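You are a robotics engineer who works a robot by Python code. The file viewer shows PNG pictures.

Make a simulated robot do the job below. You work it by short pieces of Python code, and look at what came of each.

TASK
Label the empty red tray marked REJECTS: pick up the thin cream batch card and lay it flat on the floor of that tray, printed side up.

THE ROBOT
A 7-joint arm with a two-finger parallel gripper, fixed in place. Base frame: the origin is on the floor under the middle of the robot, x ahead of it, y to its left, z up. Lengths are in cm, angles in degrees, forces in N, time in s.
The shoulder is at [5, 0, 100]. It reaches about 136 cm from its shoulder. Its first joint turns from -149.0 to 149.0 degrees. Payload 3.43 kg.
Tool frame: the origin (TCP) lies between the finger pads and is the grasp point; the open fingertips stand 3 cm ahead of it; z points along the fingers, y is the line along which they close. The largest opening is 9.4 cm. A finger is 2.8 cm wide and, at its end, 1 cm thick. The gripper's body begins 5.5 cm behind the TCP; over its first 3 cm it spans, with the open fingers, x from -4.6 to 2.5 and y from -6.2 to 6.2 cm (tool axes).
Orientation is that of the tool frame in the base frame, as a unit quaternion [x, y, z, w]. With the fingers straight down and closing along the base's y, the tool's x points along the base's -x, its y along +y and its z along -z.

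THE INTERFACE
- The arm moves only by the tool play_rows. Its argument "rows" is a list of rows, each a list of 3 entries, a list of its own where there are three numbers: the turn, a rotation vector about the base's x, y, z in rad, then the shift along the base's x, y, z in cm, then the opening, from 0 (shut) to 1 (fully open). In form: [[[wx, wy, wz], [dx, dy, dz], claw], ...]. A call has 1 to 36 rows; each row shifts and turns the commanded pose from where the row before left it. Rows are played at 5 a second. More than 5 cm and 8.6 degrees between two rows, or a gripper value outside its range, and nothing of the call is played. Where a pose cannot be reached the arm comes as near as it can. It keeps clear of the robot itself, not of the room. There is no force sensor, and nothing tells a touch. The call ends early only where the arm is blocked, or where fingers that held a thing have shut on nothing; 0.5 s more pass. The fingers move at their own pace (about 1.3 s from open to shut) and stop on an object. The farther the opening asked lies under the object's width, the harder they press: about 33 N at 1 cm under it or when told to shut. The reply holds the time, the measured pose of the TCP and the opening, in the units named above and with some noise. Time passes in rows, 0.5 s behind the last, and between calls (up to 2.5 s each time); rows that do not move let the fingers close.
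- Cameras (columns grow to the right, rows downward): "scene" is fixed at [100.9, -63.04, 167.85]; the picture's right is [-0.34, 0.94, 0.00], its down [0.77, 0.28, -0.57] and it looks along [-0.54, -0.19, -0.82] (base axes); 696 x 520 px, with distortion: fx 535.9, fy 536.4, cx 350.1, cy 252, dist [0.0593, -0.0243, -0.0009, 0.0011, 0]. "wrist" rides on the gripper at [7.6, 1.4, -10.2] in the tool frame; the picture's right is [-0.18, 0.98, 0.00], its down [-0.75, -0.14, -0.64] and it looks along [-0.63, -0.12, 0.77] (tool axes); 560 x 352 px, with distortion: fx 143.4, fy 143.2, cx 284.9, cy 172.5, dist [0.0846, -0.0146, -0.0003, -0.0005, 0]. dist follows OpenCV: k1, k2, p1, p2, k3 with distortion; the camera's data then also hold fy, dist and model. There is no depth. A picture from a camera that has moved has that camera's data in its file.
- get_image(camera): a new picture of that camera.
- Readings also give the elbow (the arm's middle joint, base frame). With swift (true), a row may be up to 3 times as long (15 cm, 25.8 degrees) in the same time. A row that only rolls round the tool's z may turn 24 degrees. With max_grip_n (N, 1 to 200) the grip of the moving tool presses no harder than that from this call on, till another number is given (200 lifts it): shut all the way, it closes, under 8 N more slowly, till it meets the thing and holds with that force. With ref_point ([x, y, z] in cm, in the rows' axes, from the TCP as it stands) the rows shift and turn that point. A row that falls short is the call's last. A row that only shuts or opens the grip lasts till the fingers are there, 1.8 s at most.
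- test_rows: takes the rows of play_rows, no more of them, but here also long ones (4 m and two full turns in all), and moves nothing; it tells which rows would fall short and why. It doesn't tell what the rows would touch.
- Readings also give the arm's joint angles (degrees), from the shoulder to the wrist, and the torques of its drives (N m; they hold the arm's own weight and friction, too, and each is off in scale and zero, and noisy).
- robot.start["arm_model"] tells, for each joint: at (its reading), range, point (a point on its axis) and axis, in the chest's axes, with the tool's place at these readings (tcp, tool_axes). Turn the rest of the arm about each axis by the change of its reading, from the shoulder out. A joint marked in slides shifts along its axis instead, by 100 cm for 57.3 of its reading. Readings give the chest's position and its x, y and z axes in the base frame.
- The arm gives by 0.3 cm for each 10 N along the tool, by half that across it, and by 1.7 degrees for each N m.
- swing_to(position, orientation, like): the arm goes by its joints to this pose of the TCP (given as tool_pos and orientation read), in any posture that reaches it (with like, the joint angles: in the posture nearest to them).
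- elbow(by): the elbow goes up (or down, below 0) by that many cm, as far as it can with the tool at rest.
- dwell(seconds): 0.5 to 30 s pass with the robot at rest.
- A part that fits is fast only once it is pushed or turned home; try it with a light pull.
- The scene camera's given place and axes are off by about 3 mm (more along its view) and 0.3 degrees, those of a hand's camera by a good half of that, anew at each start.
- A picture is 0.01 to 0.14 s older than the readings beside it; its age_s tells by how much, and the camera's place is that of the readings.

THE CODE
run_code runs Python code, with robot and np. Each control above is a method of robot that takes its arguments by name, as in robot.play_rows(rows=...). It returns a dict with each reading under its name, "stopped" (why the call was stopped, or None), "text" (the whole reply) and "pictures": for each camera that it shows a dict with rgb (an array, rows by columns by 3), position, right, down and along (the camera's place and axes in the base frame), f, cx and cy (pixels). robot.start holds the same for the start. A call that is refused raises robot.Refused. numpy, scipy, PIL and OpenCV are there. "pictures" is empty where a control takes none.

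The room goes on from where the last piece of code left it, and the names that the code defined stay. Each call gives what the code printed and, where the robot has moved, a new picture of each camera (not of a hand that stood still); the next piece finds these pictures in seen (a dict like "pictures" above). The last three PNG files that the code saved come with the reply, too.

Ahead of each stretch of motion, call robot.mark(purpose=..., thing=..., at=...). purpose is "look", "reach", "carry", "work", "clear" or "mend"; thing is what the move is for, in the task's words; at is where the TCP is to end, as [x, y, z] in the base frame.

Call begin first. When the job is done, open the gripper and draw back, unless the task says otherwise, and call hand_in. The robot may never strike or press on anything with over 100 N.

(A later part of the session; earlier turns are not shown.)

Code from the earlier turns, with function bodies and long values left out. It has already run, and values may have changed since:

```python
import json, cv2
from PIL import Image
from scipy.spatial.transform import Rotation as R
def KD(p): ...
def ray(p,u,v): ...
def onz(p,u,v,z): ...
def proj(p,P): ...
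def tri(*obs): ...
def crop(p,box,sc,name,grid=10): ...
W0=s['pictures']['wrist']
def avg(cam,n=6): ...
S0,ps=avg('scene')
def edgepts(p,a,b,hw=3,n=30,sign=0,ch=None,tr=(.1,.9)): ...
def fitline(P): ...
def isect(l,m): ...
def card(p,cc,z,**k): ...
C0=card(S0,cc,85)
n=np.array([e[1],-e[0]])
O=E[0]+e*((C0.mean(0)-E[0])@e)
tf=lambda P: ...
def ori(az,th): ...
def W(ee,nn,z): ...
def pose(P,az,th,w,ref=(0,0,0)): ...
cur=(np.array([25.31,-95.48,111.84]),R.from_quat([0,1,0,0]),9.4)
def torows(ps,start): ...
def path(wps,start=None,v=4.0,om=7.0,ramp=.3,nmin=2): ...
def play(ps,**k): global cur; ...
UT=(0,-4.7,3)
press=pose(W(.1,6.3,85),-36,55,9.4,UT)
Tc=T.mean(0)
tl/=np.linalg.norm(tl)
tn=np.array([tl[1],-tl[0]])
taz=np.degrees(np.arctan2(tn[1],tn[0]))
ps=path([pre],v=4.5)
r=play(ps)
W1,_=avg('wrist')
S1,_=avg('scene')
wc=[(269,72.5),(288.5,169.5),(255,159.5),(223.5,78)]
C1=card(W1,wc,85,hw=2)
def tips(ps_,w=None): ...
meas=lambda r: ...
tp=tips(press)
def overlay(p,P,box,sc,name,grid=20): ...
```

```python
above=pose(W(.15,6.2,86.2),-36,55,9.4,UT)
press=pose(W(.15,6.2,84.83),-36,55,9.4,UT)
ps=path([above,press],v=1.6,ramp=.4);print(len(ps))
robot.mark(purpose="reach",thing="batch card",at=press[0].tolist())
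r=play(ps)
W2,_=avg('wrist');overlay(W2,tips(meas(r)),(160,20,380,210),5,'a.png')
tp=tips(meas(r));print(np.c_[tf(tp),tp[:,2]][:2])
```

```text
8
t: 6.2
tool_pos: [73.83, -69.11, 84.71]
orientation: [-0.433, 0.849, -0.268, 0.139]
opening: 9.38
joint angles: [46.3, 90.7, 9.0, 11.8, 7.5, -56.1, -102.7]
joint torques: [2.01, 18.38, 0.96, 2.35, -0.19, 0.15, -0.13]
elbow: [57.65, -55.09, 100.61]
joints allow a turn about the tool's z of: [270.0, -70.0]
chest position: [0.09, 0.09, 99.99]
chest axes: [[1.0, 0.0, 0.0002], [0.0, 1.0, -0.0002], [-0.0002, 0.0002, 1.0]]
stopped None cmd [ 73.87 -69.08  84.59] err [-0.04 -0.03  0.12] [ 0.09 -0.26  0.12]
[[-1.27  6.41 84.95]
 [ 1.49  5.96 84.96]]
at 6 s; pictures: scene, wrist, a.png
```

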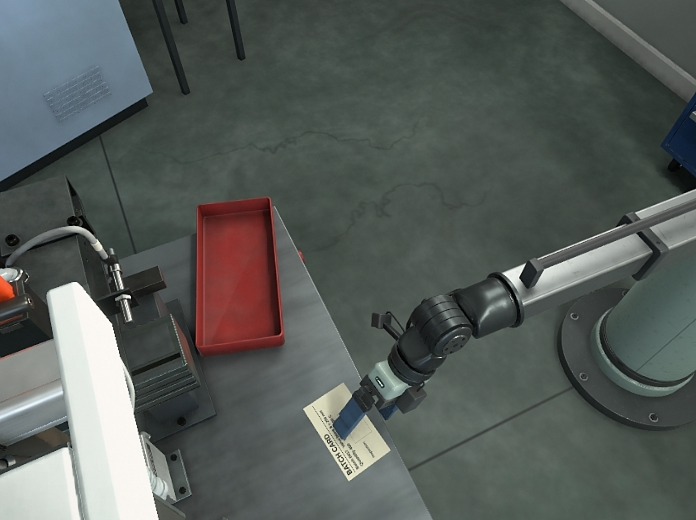

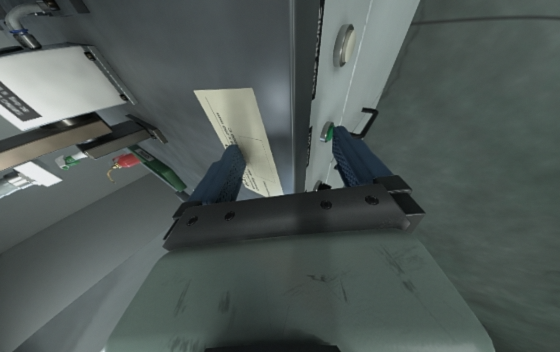

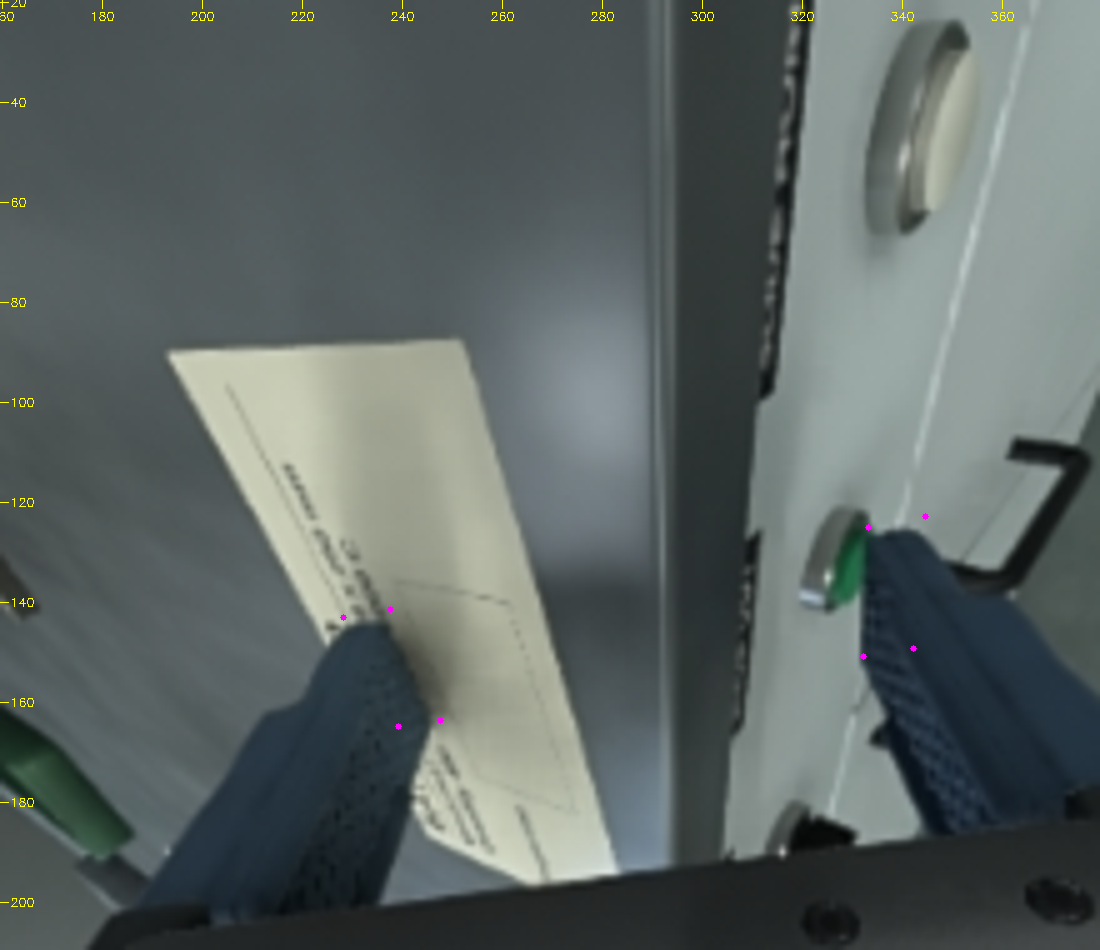

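```python
mid=pose(W(.15,5.7,84.78),-37,55,9.4,UT)
drag=pose(W(.1,1.8,84.78),-45,55,9.4,UT)
ps=path([mid,drag],v=.7,ramp=.25);print(len(ps))
robot.mark(purpose="work",thing="batch card",at=drag[0].tolist())
r=play(ps)
W3,_=avg('wrist');S3,_=avg('scene');crop(W3,(160,20,380,210),5,'a.png',20);crop(S3,(310,355,440,485),8,'b.png')
```

```text
9
t: 8.4
tool_pos: [71.33, -65.22, 84.81]
orientation: [-0.365, 0.88, -0.28, 0.116]
opening: 9.38
joint angles: [44.5, 90.7, 7.7, 10.4, -0.4, -55.4, -89.6]
joint torques: [0.52, 17.35, -1.57, -0.8, -0.11, -0.05, -0.17]
elbow: [55.99, -49.89, 100.82]
joints allow a turn about the tool's z of: [260.0, -80.0]
chest position: [0.09, 0.08, 99.99]
chest axes: [[1.0, 0.0, 0.0001], [0.0, 1.0, -0.0001], [-0.0001, 0.0001, 1.0]]
stopped None cmd [ 71.29 -65.34  84.54] err [0.04 0.12 0.27] [-0.22 -0.2   0.05]
at 8 s; pictures: scene, wrist, a.png, b.png
```

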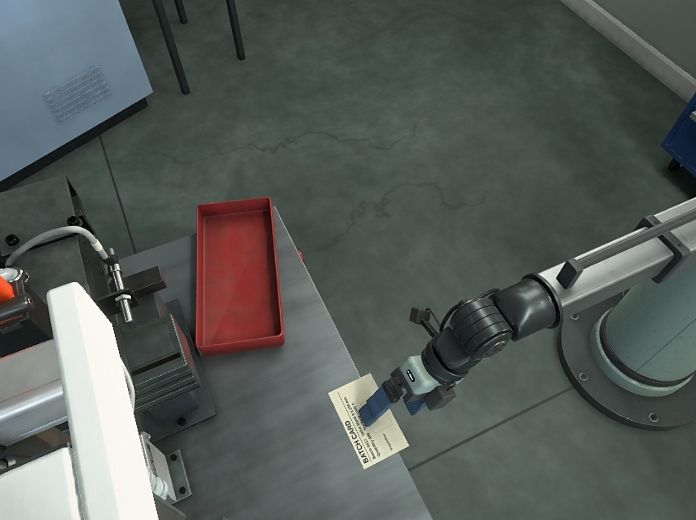

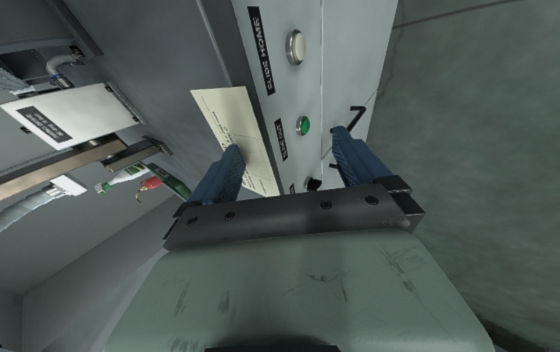

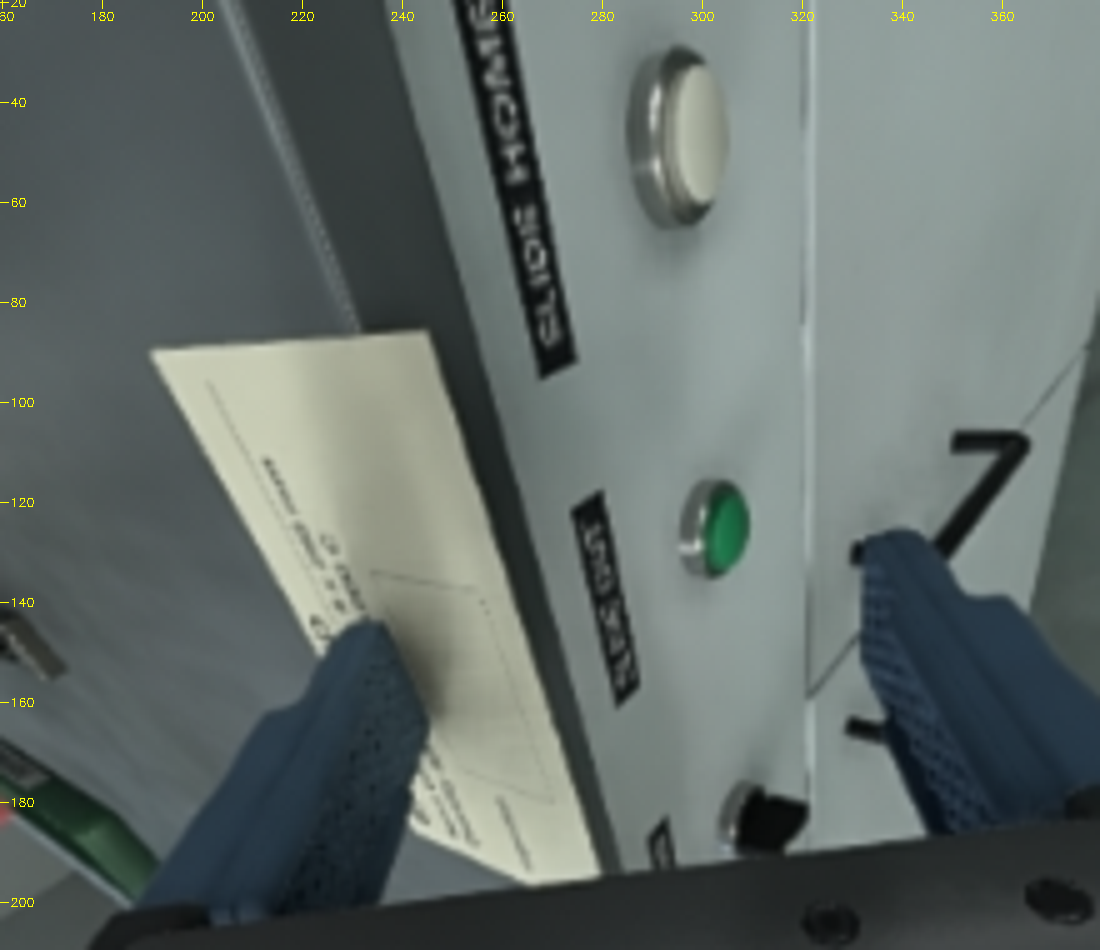

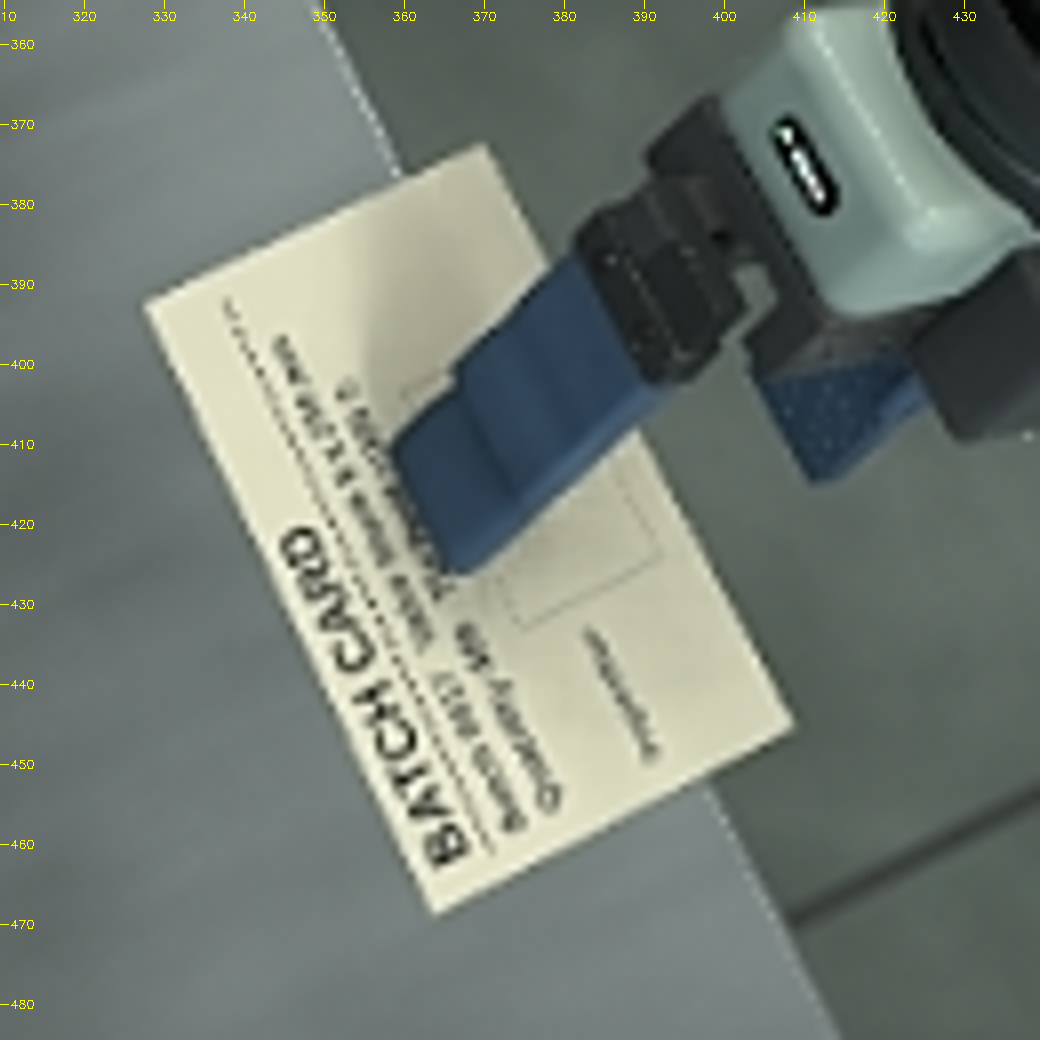

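```python
C3=card(S3,[(369.8,372),(409,445),(363.7,469.2),(327.2,392.6)],85,hw=2);print(tf(C3),tf(C3.mean(0)))
for uv in [(245,85.5),(189.6,89.6),(231.5,86.5)]: print(tf(onz(W3,*uv,85)))
th=18.
far=tf(C3)[2:,1].mean()-.05;d=1.9;L=7.6-d
tipP=W(tf(C3.mean(0))[0]+.1,far-L*np.cos(np.radians(th)),85.05+L*np.sin(np.radians(th))+.15)
gr=pose(tipP,-45,th,6.6,(0,0,3))
lift=pose(W(.1,1.7,85.7),-45,54,9.4,UT)
m2=pose(W(.1,1.2,88.5),-45,36,8.6,(0,-4.3,3))
ps=path([lift,m2,gr],v=1.5,om=6,ramp=.3);print(len(ps))
for q in ps+[(gr[0],gr[1],w) for w in (5,4,3,2,0)]:
    tp=tips(q);print('up',np.r_[tf(tp[0])[1],tp[0,2]],'low',np.r_[tf(tp[4])[1],tp[4,2]],round(q[2],1))
print(robot.test_rows(rows=torows(ps,cur))['text'])
```

```text
[[-6.46 -1.69]
 [ 6.25 -1.89]
 [ 6.36  5.69]
 [-6.32  5.9 ]] [-0.04  2.  ]
[-6.18 -2.02]
[-6.12  5.68]
[-6.18 -0.58]
10
up [ 1.76 85.07] low [-5.92 79.65] 9.4
up [ 1.7  85.78] low [-5.89 80.23] 9.4
up [ 1.64 86.58] low [-5.53 80.65] 9.3
up [ 1.48 87.48] low [-4.83 81.  ] 9.0
up [ 1.26 88.29] low [-4.06 81.4 ] 8.7
up [ 1.1  88.98] low [-3.3  81.95] 8.3
up [ 1.11 89.53] low [-2.32 82.62] 7.7
up [ 1.22 89.88] low [-1.42 83.27] 7.1
up [ 1.31 90.05] low [-0.87 83.68] 6.7
up [ 1.34 90.1 ] low [-0.7  83.82] 6.6
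up [ 1.1  89.34] low [-0.45 84.58] 5
up [ 0.94 88.86] low [-0.29 85.06] 4
up [ 0.79 88.39] low [-0.14 85.53] 3
up [ 0.63 87.91] low [ 0.02 86.01] 2
up [ 0.32 86.96] low [ 0.32 86.96] 0
every row is in reach
at 8 s; pictures: scene, wrist
```

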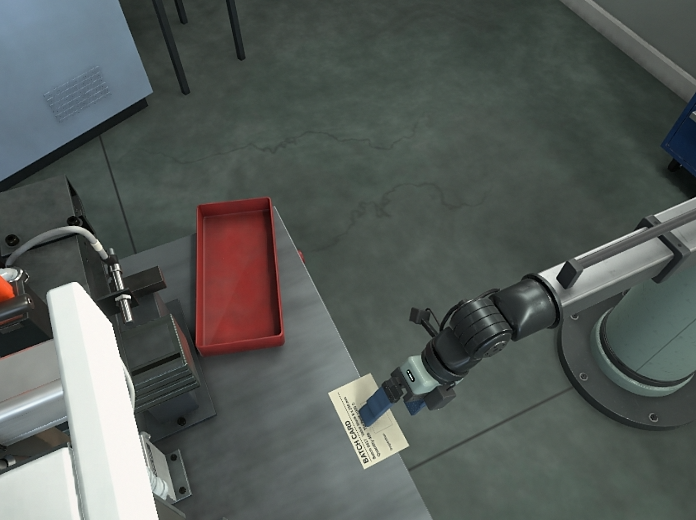

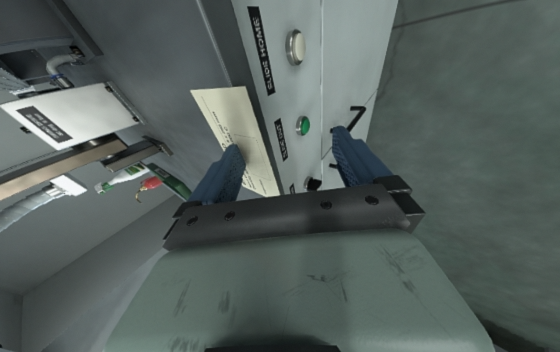

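```python
drag2=pose(W(.1,1.0,84.8),-45,55,9.4,UT)
ps=path([drag2],v=.4,ramp=.25);print(len(ps))
robot.mark(purpose="work",thing="batch card",at=drag2[0].tolist())
r=play(ps)
W3,_=avg('wrist');S3,_=avg('scene');crop(W3,(160,20,380,210),5,'a.png',20);crop(S3,(310,355,440,485),8,'b.png')
C4=card(S3,proj(S3,np.c_[C3-n*.7,[85]*4]),85,hw=2.5);print(tf(C4),tf(C4.mean(0)))
```

```text
3
t: 9.3
tool_pos: [70.8, -64.84, 84.78]
orientation: [-0.366, 0.88, -0.281, 0.116]
opening: 9.38
joint angles: [44.5, 90.7, 7.4, 10.2, -0.3, -55.4, -89.5]
joint torques: [0.0, 18.1, -1.73, -1.03, -0.07, 0.01, -0.14]
elbow: [55.17, -49.64, 101.09]
joints allow a turn about the tool's z of: [260.0, -80.0]
chest position: [0.09, 0.07, 99.99]
chest axes: [[1.0, 0.0, 0.0001], [0.0, 1.0, -0.0001], [-0.0001, 0.0001, 1.0]]
stopped None cmd [ 70.73 -64.77  84.56] err [ 0.07 -0.07  0.22] [-0.33 -0.21  0.14]
[[-6.48 -2.31]
 [ 6.23 -2.53]
 [ 6.37  5.06]
 [-6.3   5.32]] [-0.05  1.38]
at 9 s; pictures: scene, wrist, a.png, b.png
```

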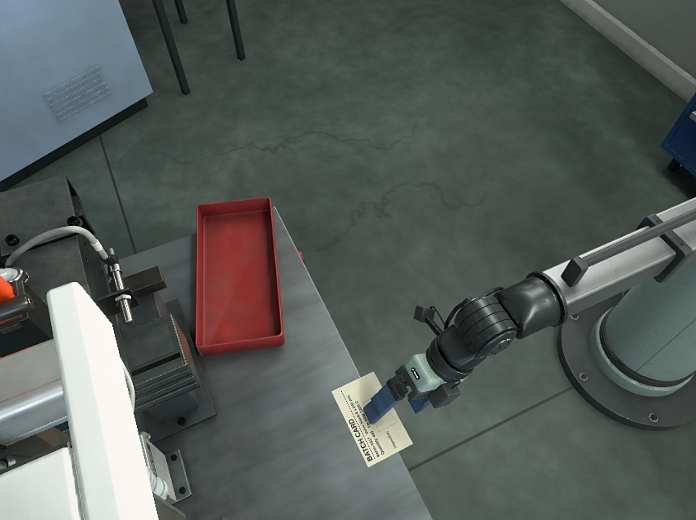

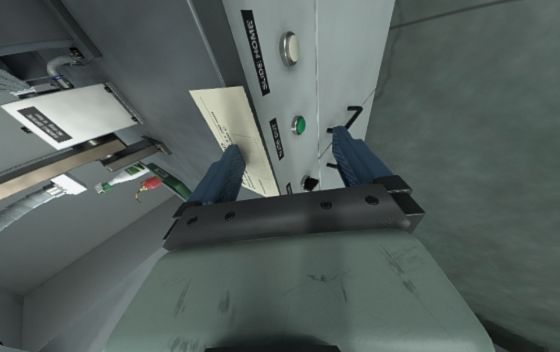

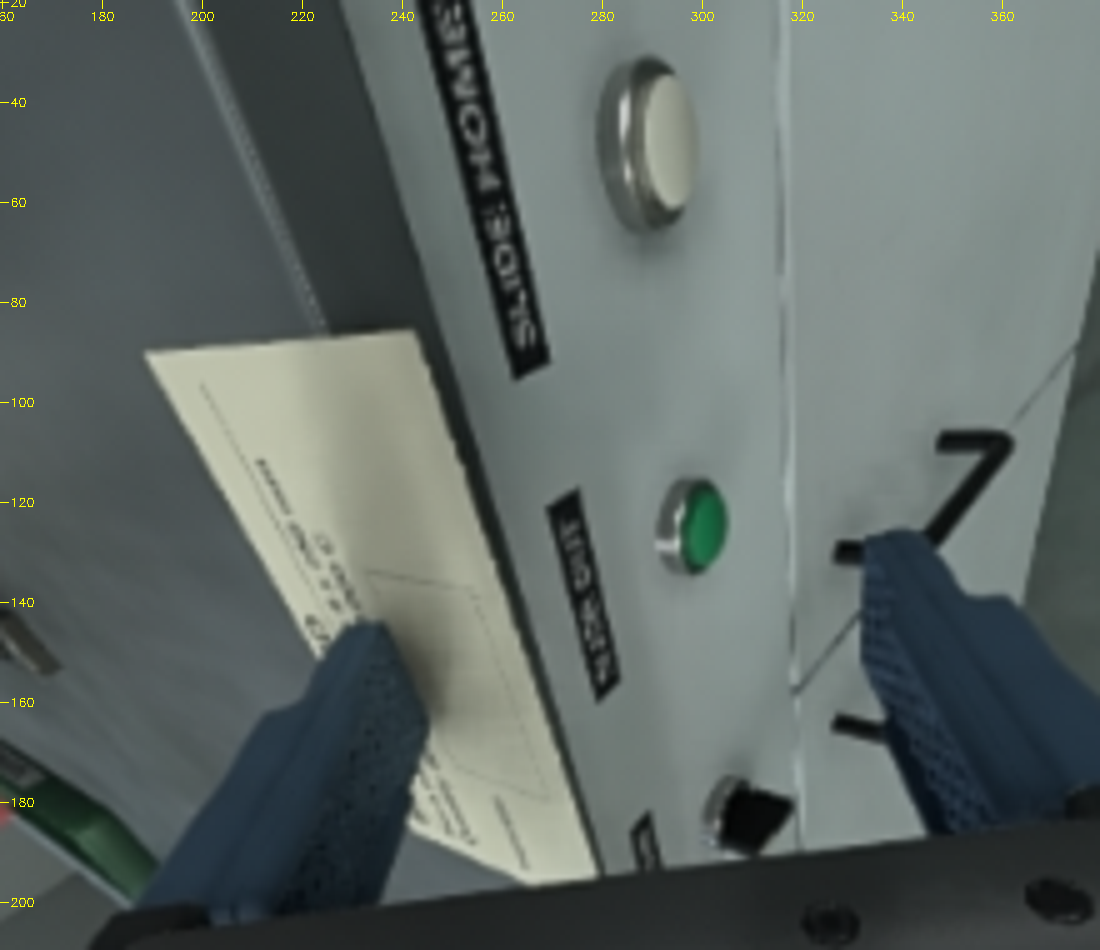

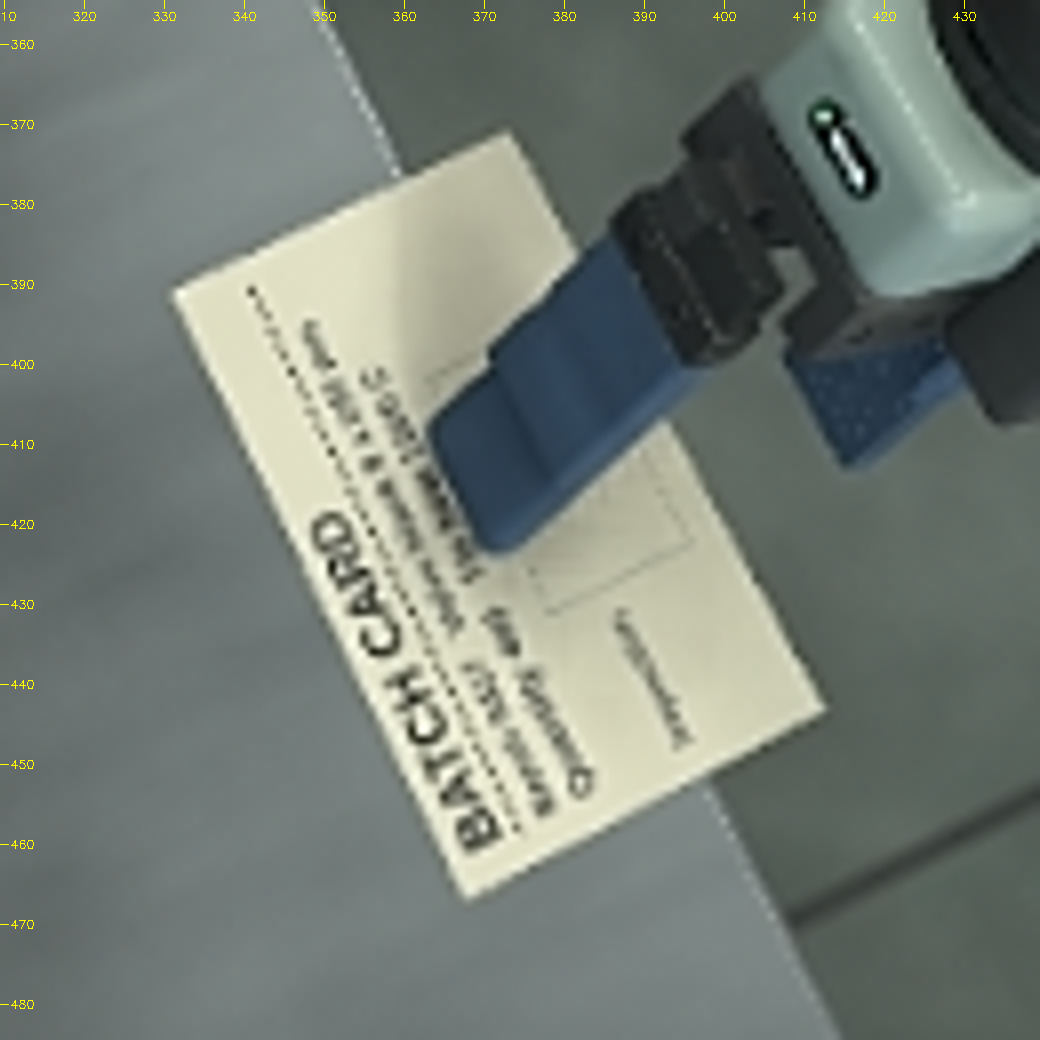

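```python
th=18.
far=tf(C4)[2:,1].mean()-.13;d=2.0;L=7.6-d
tipP=W(.05,far-L*np.cos(np.radians(th)),85.05+L*np.sin(np.radians(th))+.15)
gaz=-44.6
gr=pose(tipP,gaz,th,6.2,(0,0,3))
lift=pose(W(.1,1.05,85.7),-45,54.5,9.4,UT)
m2=pose(W(.1,.6,88.5),-44.8,36,8.4,(0,-4.2,3))
ps=path([lift,m2,gr],v=1.3,om=6,ramp=.3);print(len(ps))
for q in ps+[(gr[0],gr[1],w) for w in (5,4,3,2,0)]:
    tp=tips(q);print('up',np.r_[tf(tp[0])[1],tp[0,2]],'low',np.r_[tf(tp[4])[1],tp[4,2]],round(q[2],1))
    assert tp[4,2]>85.3 or tf(tp[4])[1]<-.7
robot.mark(purpose="reach",thing="batch card",at=gr[0].tolist())
r=play(ps)
W4,_=avg('wrist');S4,_=avg('scene');crop(W4,(160,20,380,210),5,'a.png',20);crop(S4,(310,355,460,485),7,'b.png')
```

```text
10
up [ 1.01 85.04] low [-6.68 79.65] 9.4
up [ 1.05 85.69] low [-6.6  80.23] 9.4
up [ 1.05 86.44] low [-6.27 80.7 ] 9.3
up [ 0.9  87.38] low [-5.52 81.08] 9.0
up [ 0.68 88.22] low [-4.64 81.51] 8.6
up [ 0.53 88.9 ] low [-3.81 82.07] 8.1
up [ 0.51 89.41] low [-2.82 82.76] 7.4
up [ 0.59 89.71] low [-1.93 83.42] 6.8
up [ 0.67 89.84] low [-1.39 83.84] 6.3
up [ 0.7  89.88] low [-1.22 83.98] 6.2
up [ 0.51 89.31] low [-1.03 84.55] 5
up [ 0.36 88.83] low [-0.88 85.03] 4
up [ 0.2  88.36] low [-0.72 85.5 ] 3
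up [ 0.05 87.88] low [-0.57 85.98] 2
up [-0.26 86.93] low [-0.26 86.93] 0
t: 11.6
tool_pos: [71.85, -65.81, 88.0]
orientation: [-0.31, 0.748, -0.542, 0.226]
opening: 6.38
joint angles: [44.6, 85.5, 5.8, 8.5, -0.9, -13.6, -88.9]
joint torques: [0.3, 18.72, -3.61, -2.22, -0.09, 0.93, -0.11]
elbow: [51.27, -45.64, 94.81]
joints allow a turn about the tool's z of: [260.0, -80.0]
chest position: [0.1, 0.07, 99.99]
chest axes: [[1.0, 0.0, 0.0], [0.0, 1.0, 0.0], [0.0, 0.0, 1.0]]
stopped None cmd [ 71.7  -65.84  87.86] err [0.15 0.03 0.14] [ 0.15 -0.01 -0.29]
at 12 s; pictures: scene, wrist, a.png, b.png
```

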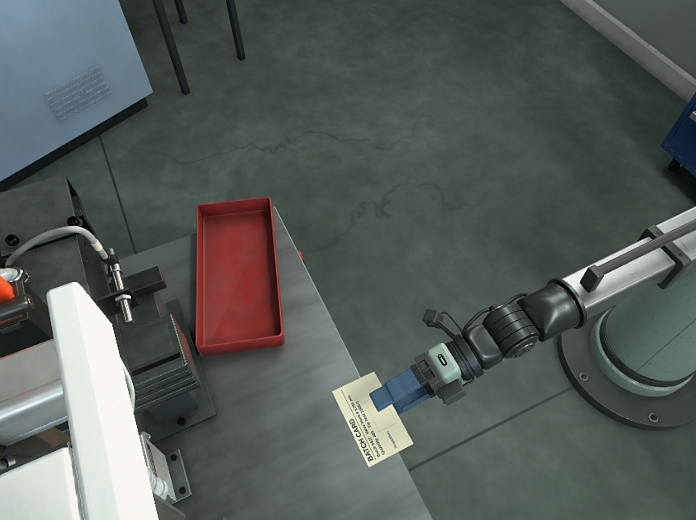

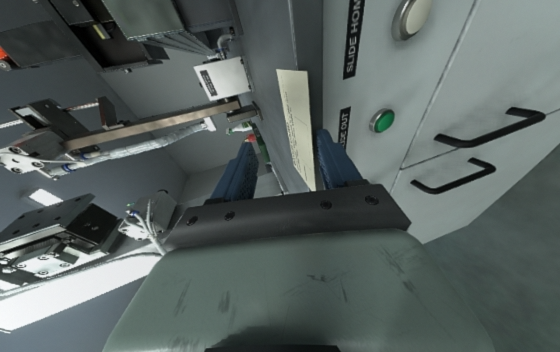

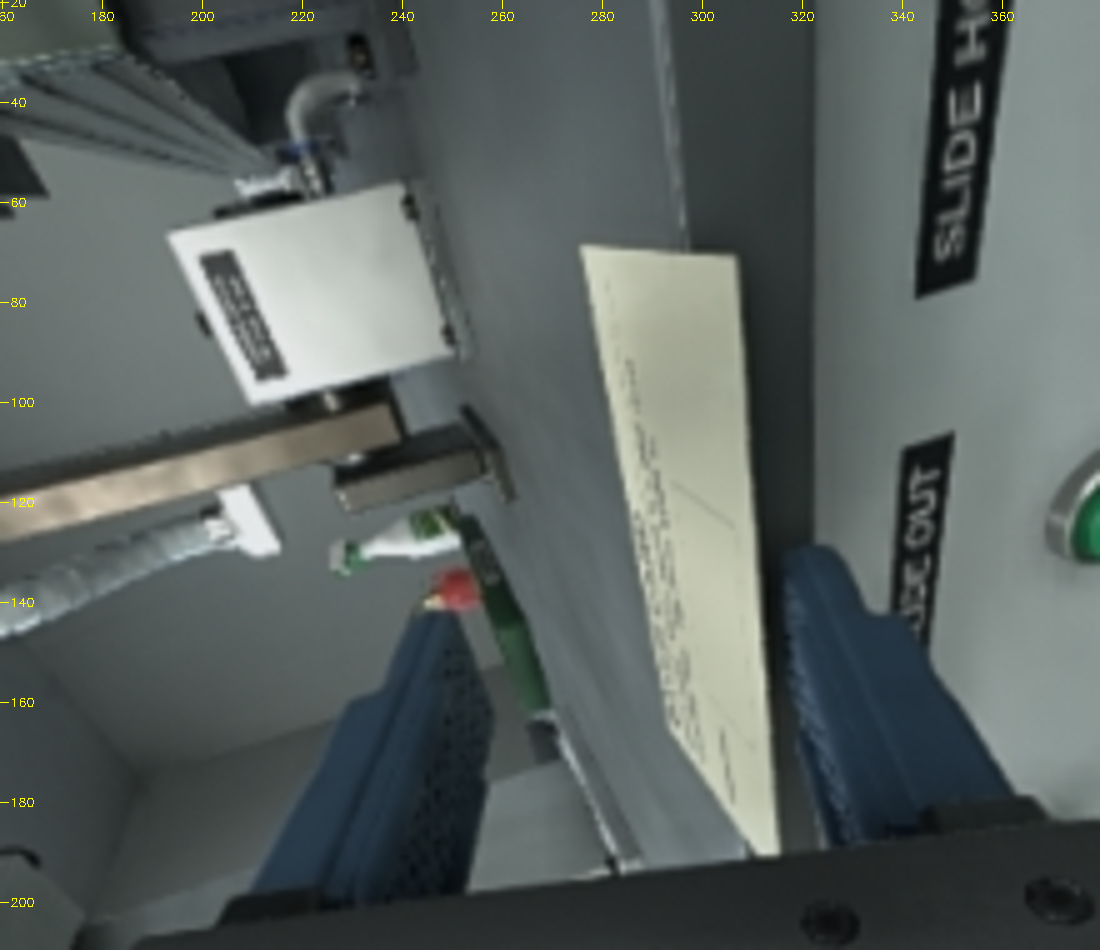

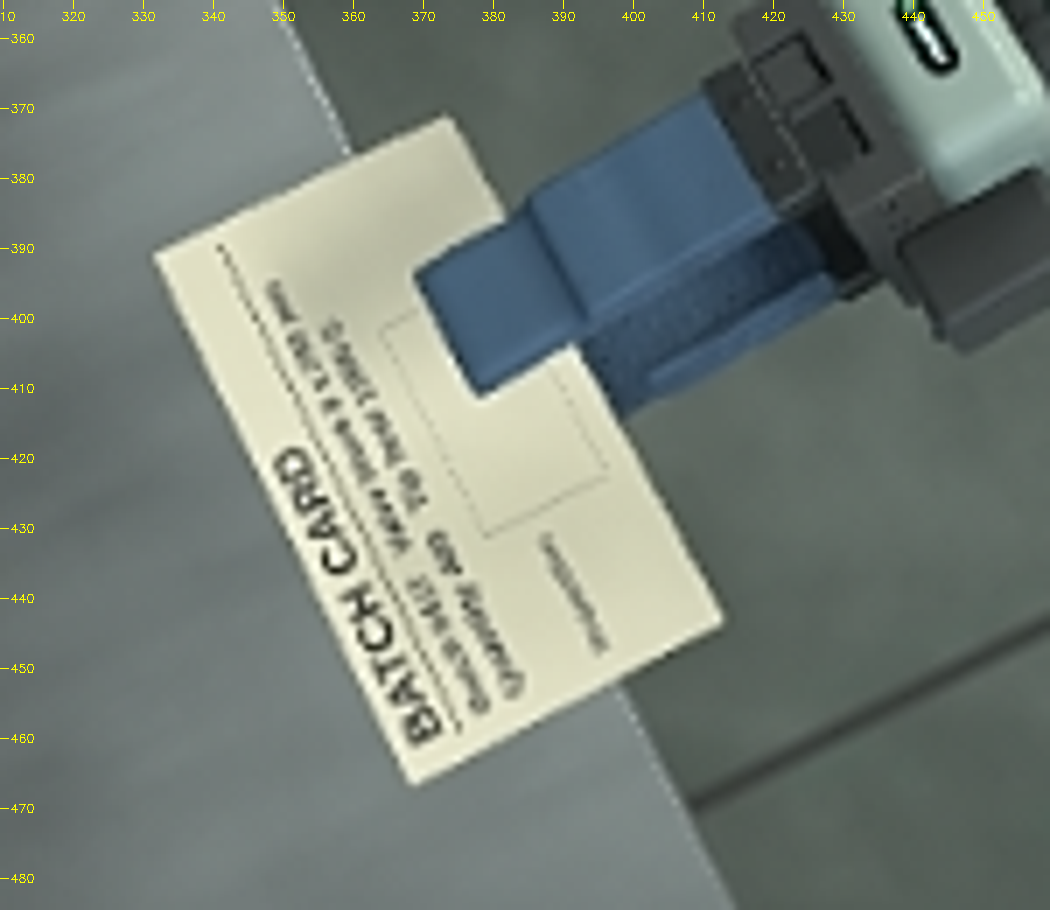

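```python
robot.mark(purpose="reach",thing="batch card",at=gr[0].tolist())
r=play([(gr[0],gr[1],0)],max_grip_n=18)
W5,_=avg('wrist');S5,_=avg('scene');crop(W5,(160,20,380,210),5,'a.png',20);crop(S5,(310,345,460,485),7,'b.png')
```

```text
t: 14.8
tool_pos: [71.85, -65.8, 88.0]
orientation: [-0.31, 0.748, -0.542, 0.226]
opening: 0.0
joint angles: [44.6, 85.5, 5.8, 8.5, -0.9, -13.5, -88.9]
joint torques: [0.25, 19.09, -4.4, -2.43, -0.18, 0.88, -0.13]
elbow: [51.27, -45.64, 94.81]
joints allow a turn about the tool's z of: [260.0, -80.0]
chest position: [0.1, 0.07, 99.99]
chest axes: [[1.0, 0.0, 0.0], [0.0, 1.0, 0.0], [0.0, 0.0, 1.0]]
stopped None cmd [ 71.7  -65.84  87.86] err [0.15 0.04 0.14] [ 0.15 -0.01 -0.29]
at 15 s; pictures: scene, wrist, a.png, b.png
```

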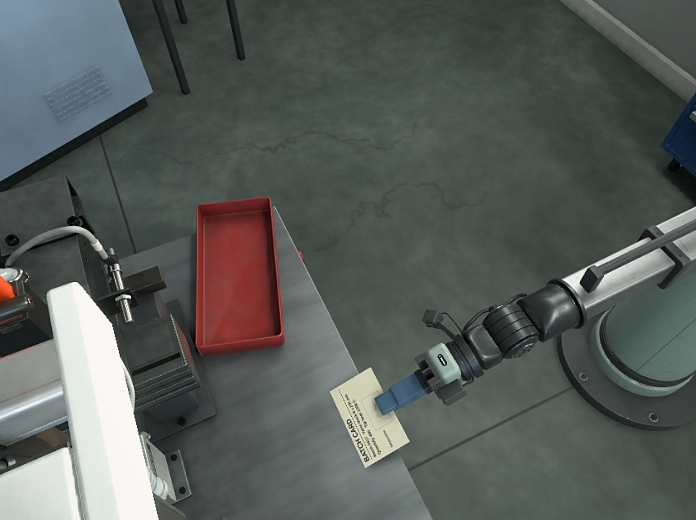

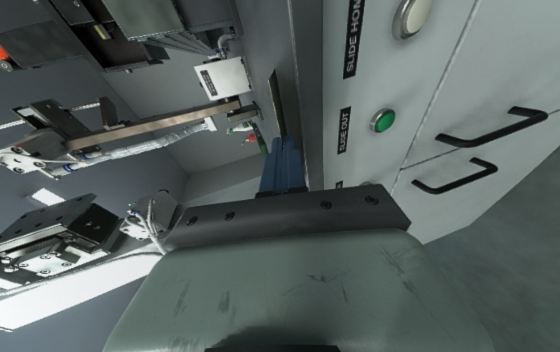

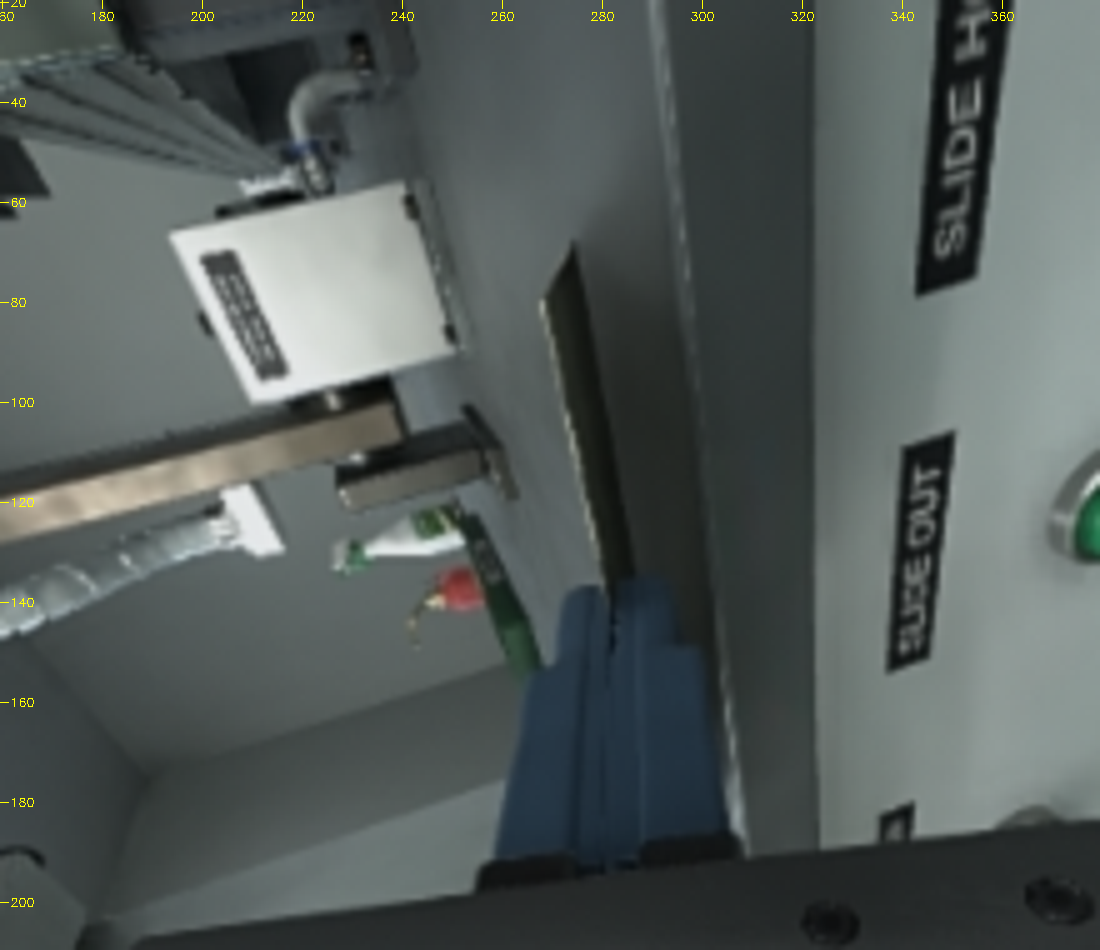

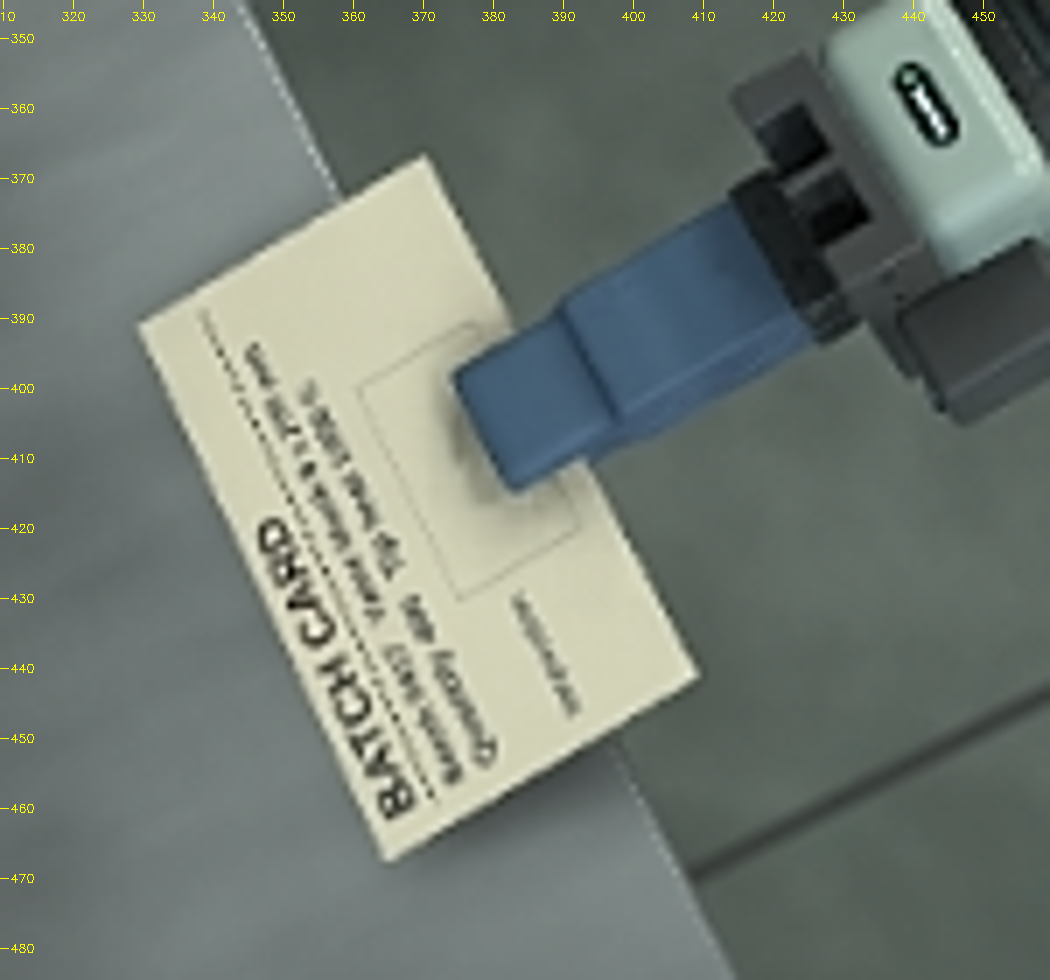

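```python
p_,r_,_=meas(r)
def ontool(p,uv,ax,val,p_=p_,r_=r_):
    o,d=ray(p,*uv);o=r_.inv().apply(o-p_);d=r_.inv().apply(d);return o+d*(val-o[ax])/d[ax]
for uv in [(370.2,366.2),(409.6,441.2),(364.6,468),(328.8,391)]: print(ontool(S5,uv,1,0))
for a,b in [((370.2,366.2),(268,80)),((328.8,391),(274.3,67.5))]:
    X,er=tri((S5,*a),(W5,*b));print(r_.inv().apply(X-p_),er[0])
print('body')
for uv in [(162,248),(186,207),(383,183),(412,227),(150,280),(440,265),(300,148.5),(308,186),(295,149)]:
    print(uv,ontool(W5,uv,0,2.5),ontool(W5,uv,0,1.4))
print('tray')
for z in (85.2,85.4):
    F=np.array([onz(S0,u,v,z) for u,v in [(203,217),(268,209),(203,344)]]);print(z,np.c_[(F[:,:2]-Tc[:2])@tl,(F[:,:2]-Tc[:2])@tn])
F=np.array([onz(S0,u,v,85) for u,v in [(203,357.5),(284.5,344.5)]]);print(np.c_[(F[:,:2]-Tc[:2])@tl,(F[:,:2]-Tc[:2])@tn])
for z in (88.5,88.7,89,89.3):
    F=np.array([onz(S0,u,v,z) for u,v in [(196,204.5),(270,195.5),(282.5,334.5),(195,347.5)]]);print(z,np.c_[(F[:,:2]-Tc[:2])@tl,(F[:,:2]-Tc[:2])@tn].round(2).tolist())
crop(S5,(90,180,320,440),4,'a.png',20)
```

```text
[6.63 0.   1.44]
[-6.11  0.    1.41]
[-6.15  0.    9.05]
[6.59 0.   9.11]
[6.46 0.03 1.43] 0.17339681607762808
[6.44 0.06 9.1 ] 0.1592969359846575
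body
(162, 248) [ 2.5  -4.45 -7.57] [ 1.4 -5.7 -7. ]
(186, 207) [ 2.5 -4.6 -5.6] [ 1.4  -5.89 -4.61]
(383, 183) [ 2.5   4.88 -5.64] [ 1.4   5.6  -4.67]
(412, 227) [ 2.5   4.74 -7.66] [ 1.4   5.42 -7.1 ]
(150, 280) [ 2.5  -4.1  -8.61] [ 1.4  -5.28 -8.26]
(440, 265) [ 2.5   4.72 -8.71] [ 1.4   5.4  -8.38]
(300, 148.5) [ 2.5   1.6  -1.64] [1.4  1.62 0.18]
(308, 186) [ 2.5   1.7  -5.27] [ 1.4   1.74 -4.22]
(295, 149) [ 2.5   1.25 -1.6 ] [1.4  1.2  0.23]
tray
85.2 [[-14.54   6.5 ]
 [-14.64  -6.17]
 [ 12.79   6.49]]
85.4 [[-14.38   6.46]
 [-14.47  -6.19]
 [ 12.9    6.44]]
[[15.14  6.52]
 [14.93 -6.91]]
88.5 [[-15.05, 7.08], [-15.18, -7.02], [14.8, -6.95], [14.88, 7.01]]
88.7 [[-14.88, 7.03], [-15.01, -7.03], [14.9, -6.96], [14.98, 6.96]]
89 [[-14.61, 6.96], [-14.74, -7.05], [15.05, -6.98], [15.13, 6.89]]
89.3 [[-14.35, 6.89], [-14.48, -7.06], [15.2, -6.99], [15.28, 6.82]]
at 15 s; pictures: a.png
```

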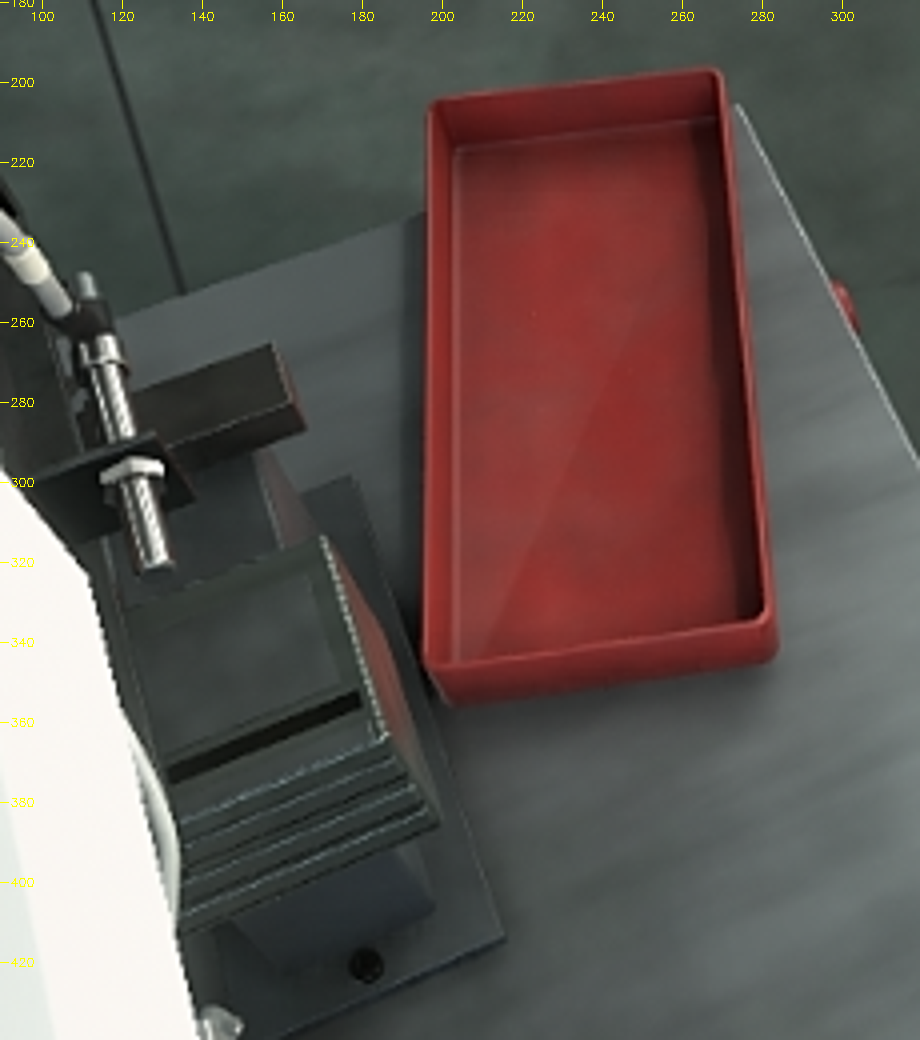

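```python
FE=(.15,0,9.05)
def TW(l,h,z): return np.r_[Tc[:2]+tl*l+tn*h,z]
tt=lambda P:np.c_[(np.atleast_2d(P)[:,:2]-Tc[:2])@tl,(np.atleast_2d(P)[:,:2]-Tc[:2])@tn,np.atleast_2d(P)[:,2]]
cardT=np.array([[6.5,0,9.05],[-6.2,0,9.05],[-6.2,0,1.4],[6.5,0,1.4]])
w1=pose(W(-2,5.3,89.5),-45.8,21,0,FE)
w2=pose(TW(14,1.0,92.5),-55.5,32,0,FE)
w3=pose(TW(1,4.6,90.2),taz,40,0,FE)
place=pose(TW(1,5.4,85.4),taz,40,0,FE)
ps=path([w1,w2,w3],v=3.2,ramp=.3);print(len(ps))
for q in ps: print(tt(q[0]+q[1].apply(np.r_[cardT[:2],[[0,4.8,-5.5],[7.6,2.9,-10.2]]])).round(1).tolist())
t_=robot.test_rows(rows=torows(ps,cur))['text'];print(t_);assert 'every row' in t_
robot.mark(purpose="carry",thing="batch card",at=place[0].tolist())
r=play(ps)
W6,_=avg('wrist');S6,_=avg('scene');crop(W6,(160,0,460,250),4,'a.png',20);crop(S6,(170,170,370,370),5,'b.png',20)
```

```text
18
[[23.9, -13.3, 85.4], [36.1, -16.9, 85.4], [25.8, -29.8, 85.3], [17.4, -31.4, 88.6]]
[[23.6, -13.3, 86.3], [35.8, -16.9, 86.3], [25.5, -29.9, 86.4], [17.2, -31.4, 89.7]]
[[23.1, -13.3, 87.7], [35.3, -16.9, 87.7], [25.1, -29.8, 88.1], [16.7, -31.4, 91.4]]
[[22.3, -13.1, 89.3], [34.5, -16.6, 89.3], [24.4, -29.6, 89.9], [16.1, -31.2, 93.4]]
[[21.2, -12.5, 90.1], [33.4, -15.7, 90.1], [23.5, -28.9, 91.2], [15.3, -30.5, 94.7]]
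[[19.4, -10.9, 91.0], [31.8, -13.9, 91.0], [22.2, -27.3, 92.4], [13.9, -28.9, 96.0]]
[[17.4, -8.6, 91.6], [29.8, -11.3, 91.7], [20.5, -24.8, 93.5], [12.3, -26.6, 97.2]]
[[15.1, -5.9, 92.2], [27.6, -8.3, 92.2], [18.7, -22.0, 94.5], [10.6, -23.9, 98.3]]
[[12.7, -3.2, 92.5], [25.2, -5.2, 92.5], [16.7, -19.1, 95.2], [8.7, -21.1, 99.1]]
[[10.3, -0.6, 92.6], [22.9, -2.2, 92.6], [14.8, -16.3, 95.8], [6.8, -18.4, 99.8]]
[[8.0, 1.4, 92.5], [20.6, 0.1, 92.5], [12.9, -14.0, 96.1], [5.0, -16.2, 100.2]]
[[5.5, 2.8, 92.2], [18.2, 1.8, 92.2], [10.8, -12.4, 96.3], [3.0, -14.7, 100.5]]
[[2.6, 3.7, 91.8], [15.2, 3.0, 91.8], [8.2, -11.3, 96.3], [0.5, -13.6, 100.6]]
[[-0.2, 4.2, 91.4], [12.5, 3.7, 91.4], [5.8, -10.5, 96.3], [-1.9, -12.9, 100.6]]
[[-2.4, 4.4, 90.9], [10.3, 4.2, 90.9], [3.8, -10.1, 96.2], [-3.9, -12.4, 100.6]]
[[-4.1, 4.5, 90.5], [8.6, 4.4, 90.5], [2.3, -9.8, 96.0], [-5.3, -12.2, 100.5]]
[[-5.0, 4.6, 90.3], [7.7, 4.6, 90.3], [1.4, -9.7, 95.9], [-6.2, -12.1, 100.4]]
[[-5.3, 4.6, 90.2], [7.4, 4.6, 90.2], [1.2, -9.6, 95.9], [-6.4, -12.0, 100.4]]
every row is in reach
t: 18.7
tool_pos: [58.47, -97.23, 95.99]
orientation: [-0.227, 0.877, -0.41, 0.105]
opening: 0.0
joint angles: [61.2, 95.3, 12.0, 14.4, 0.0, -45.2, -90.1]
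joint torques: [0.17, 24.4, 0.89, 2.38, -0.07, 0.9, -0.07]
elbow: [46.32, -75.0, 107.99]
joints allow a turn about the tool's z of: [260.0, -80.0]
chest position: [0.1, 0.07, 99.99]
chest axes: [[1.0, 0.0, 0.0], [0.0, 1.0, 0.0], [0.0, 0.0, 1.0]]
stopped None cmd [ 58.45 -97.12  96.02] err [ 0.02 -0.11 -0.03] [-0.13  0.06  0.27]
at 19 s; pictures: scene, wrist, a.png, b.png
```

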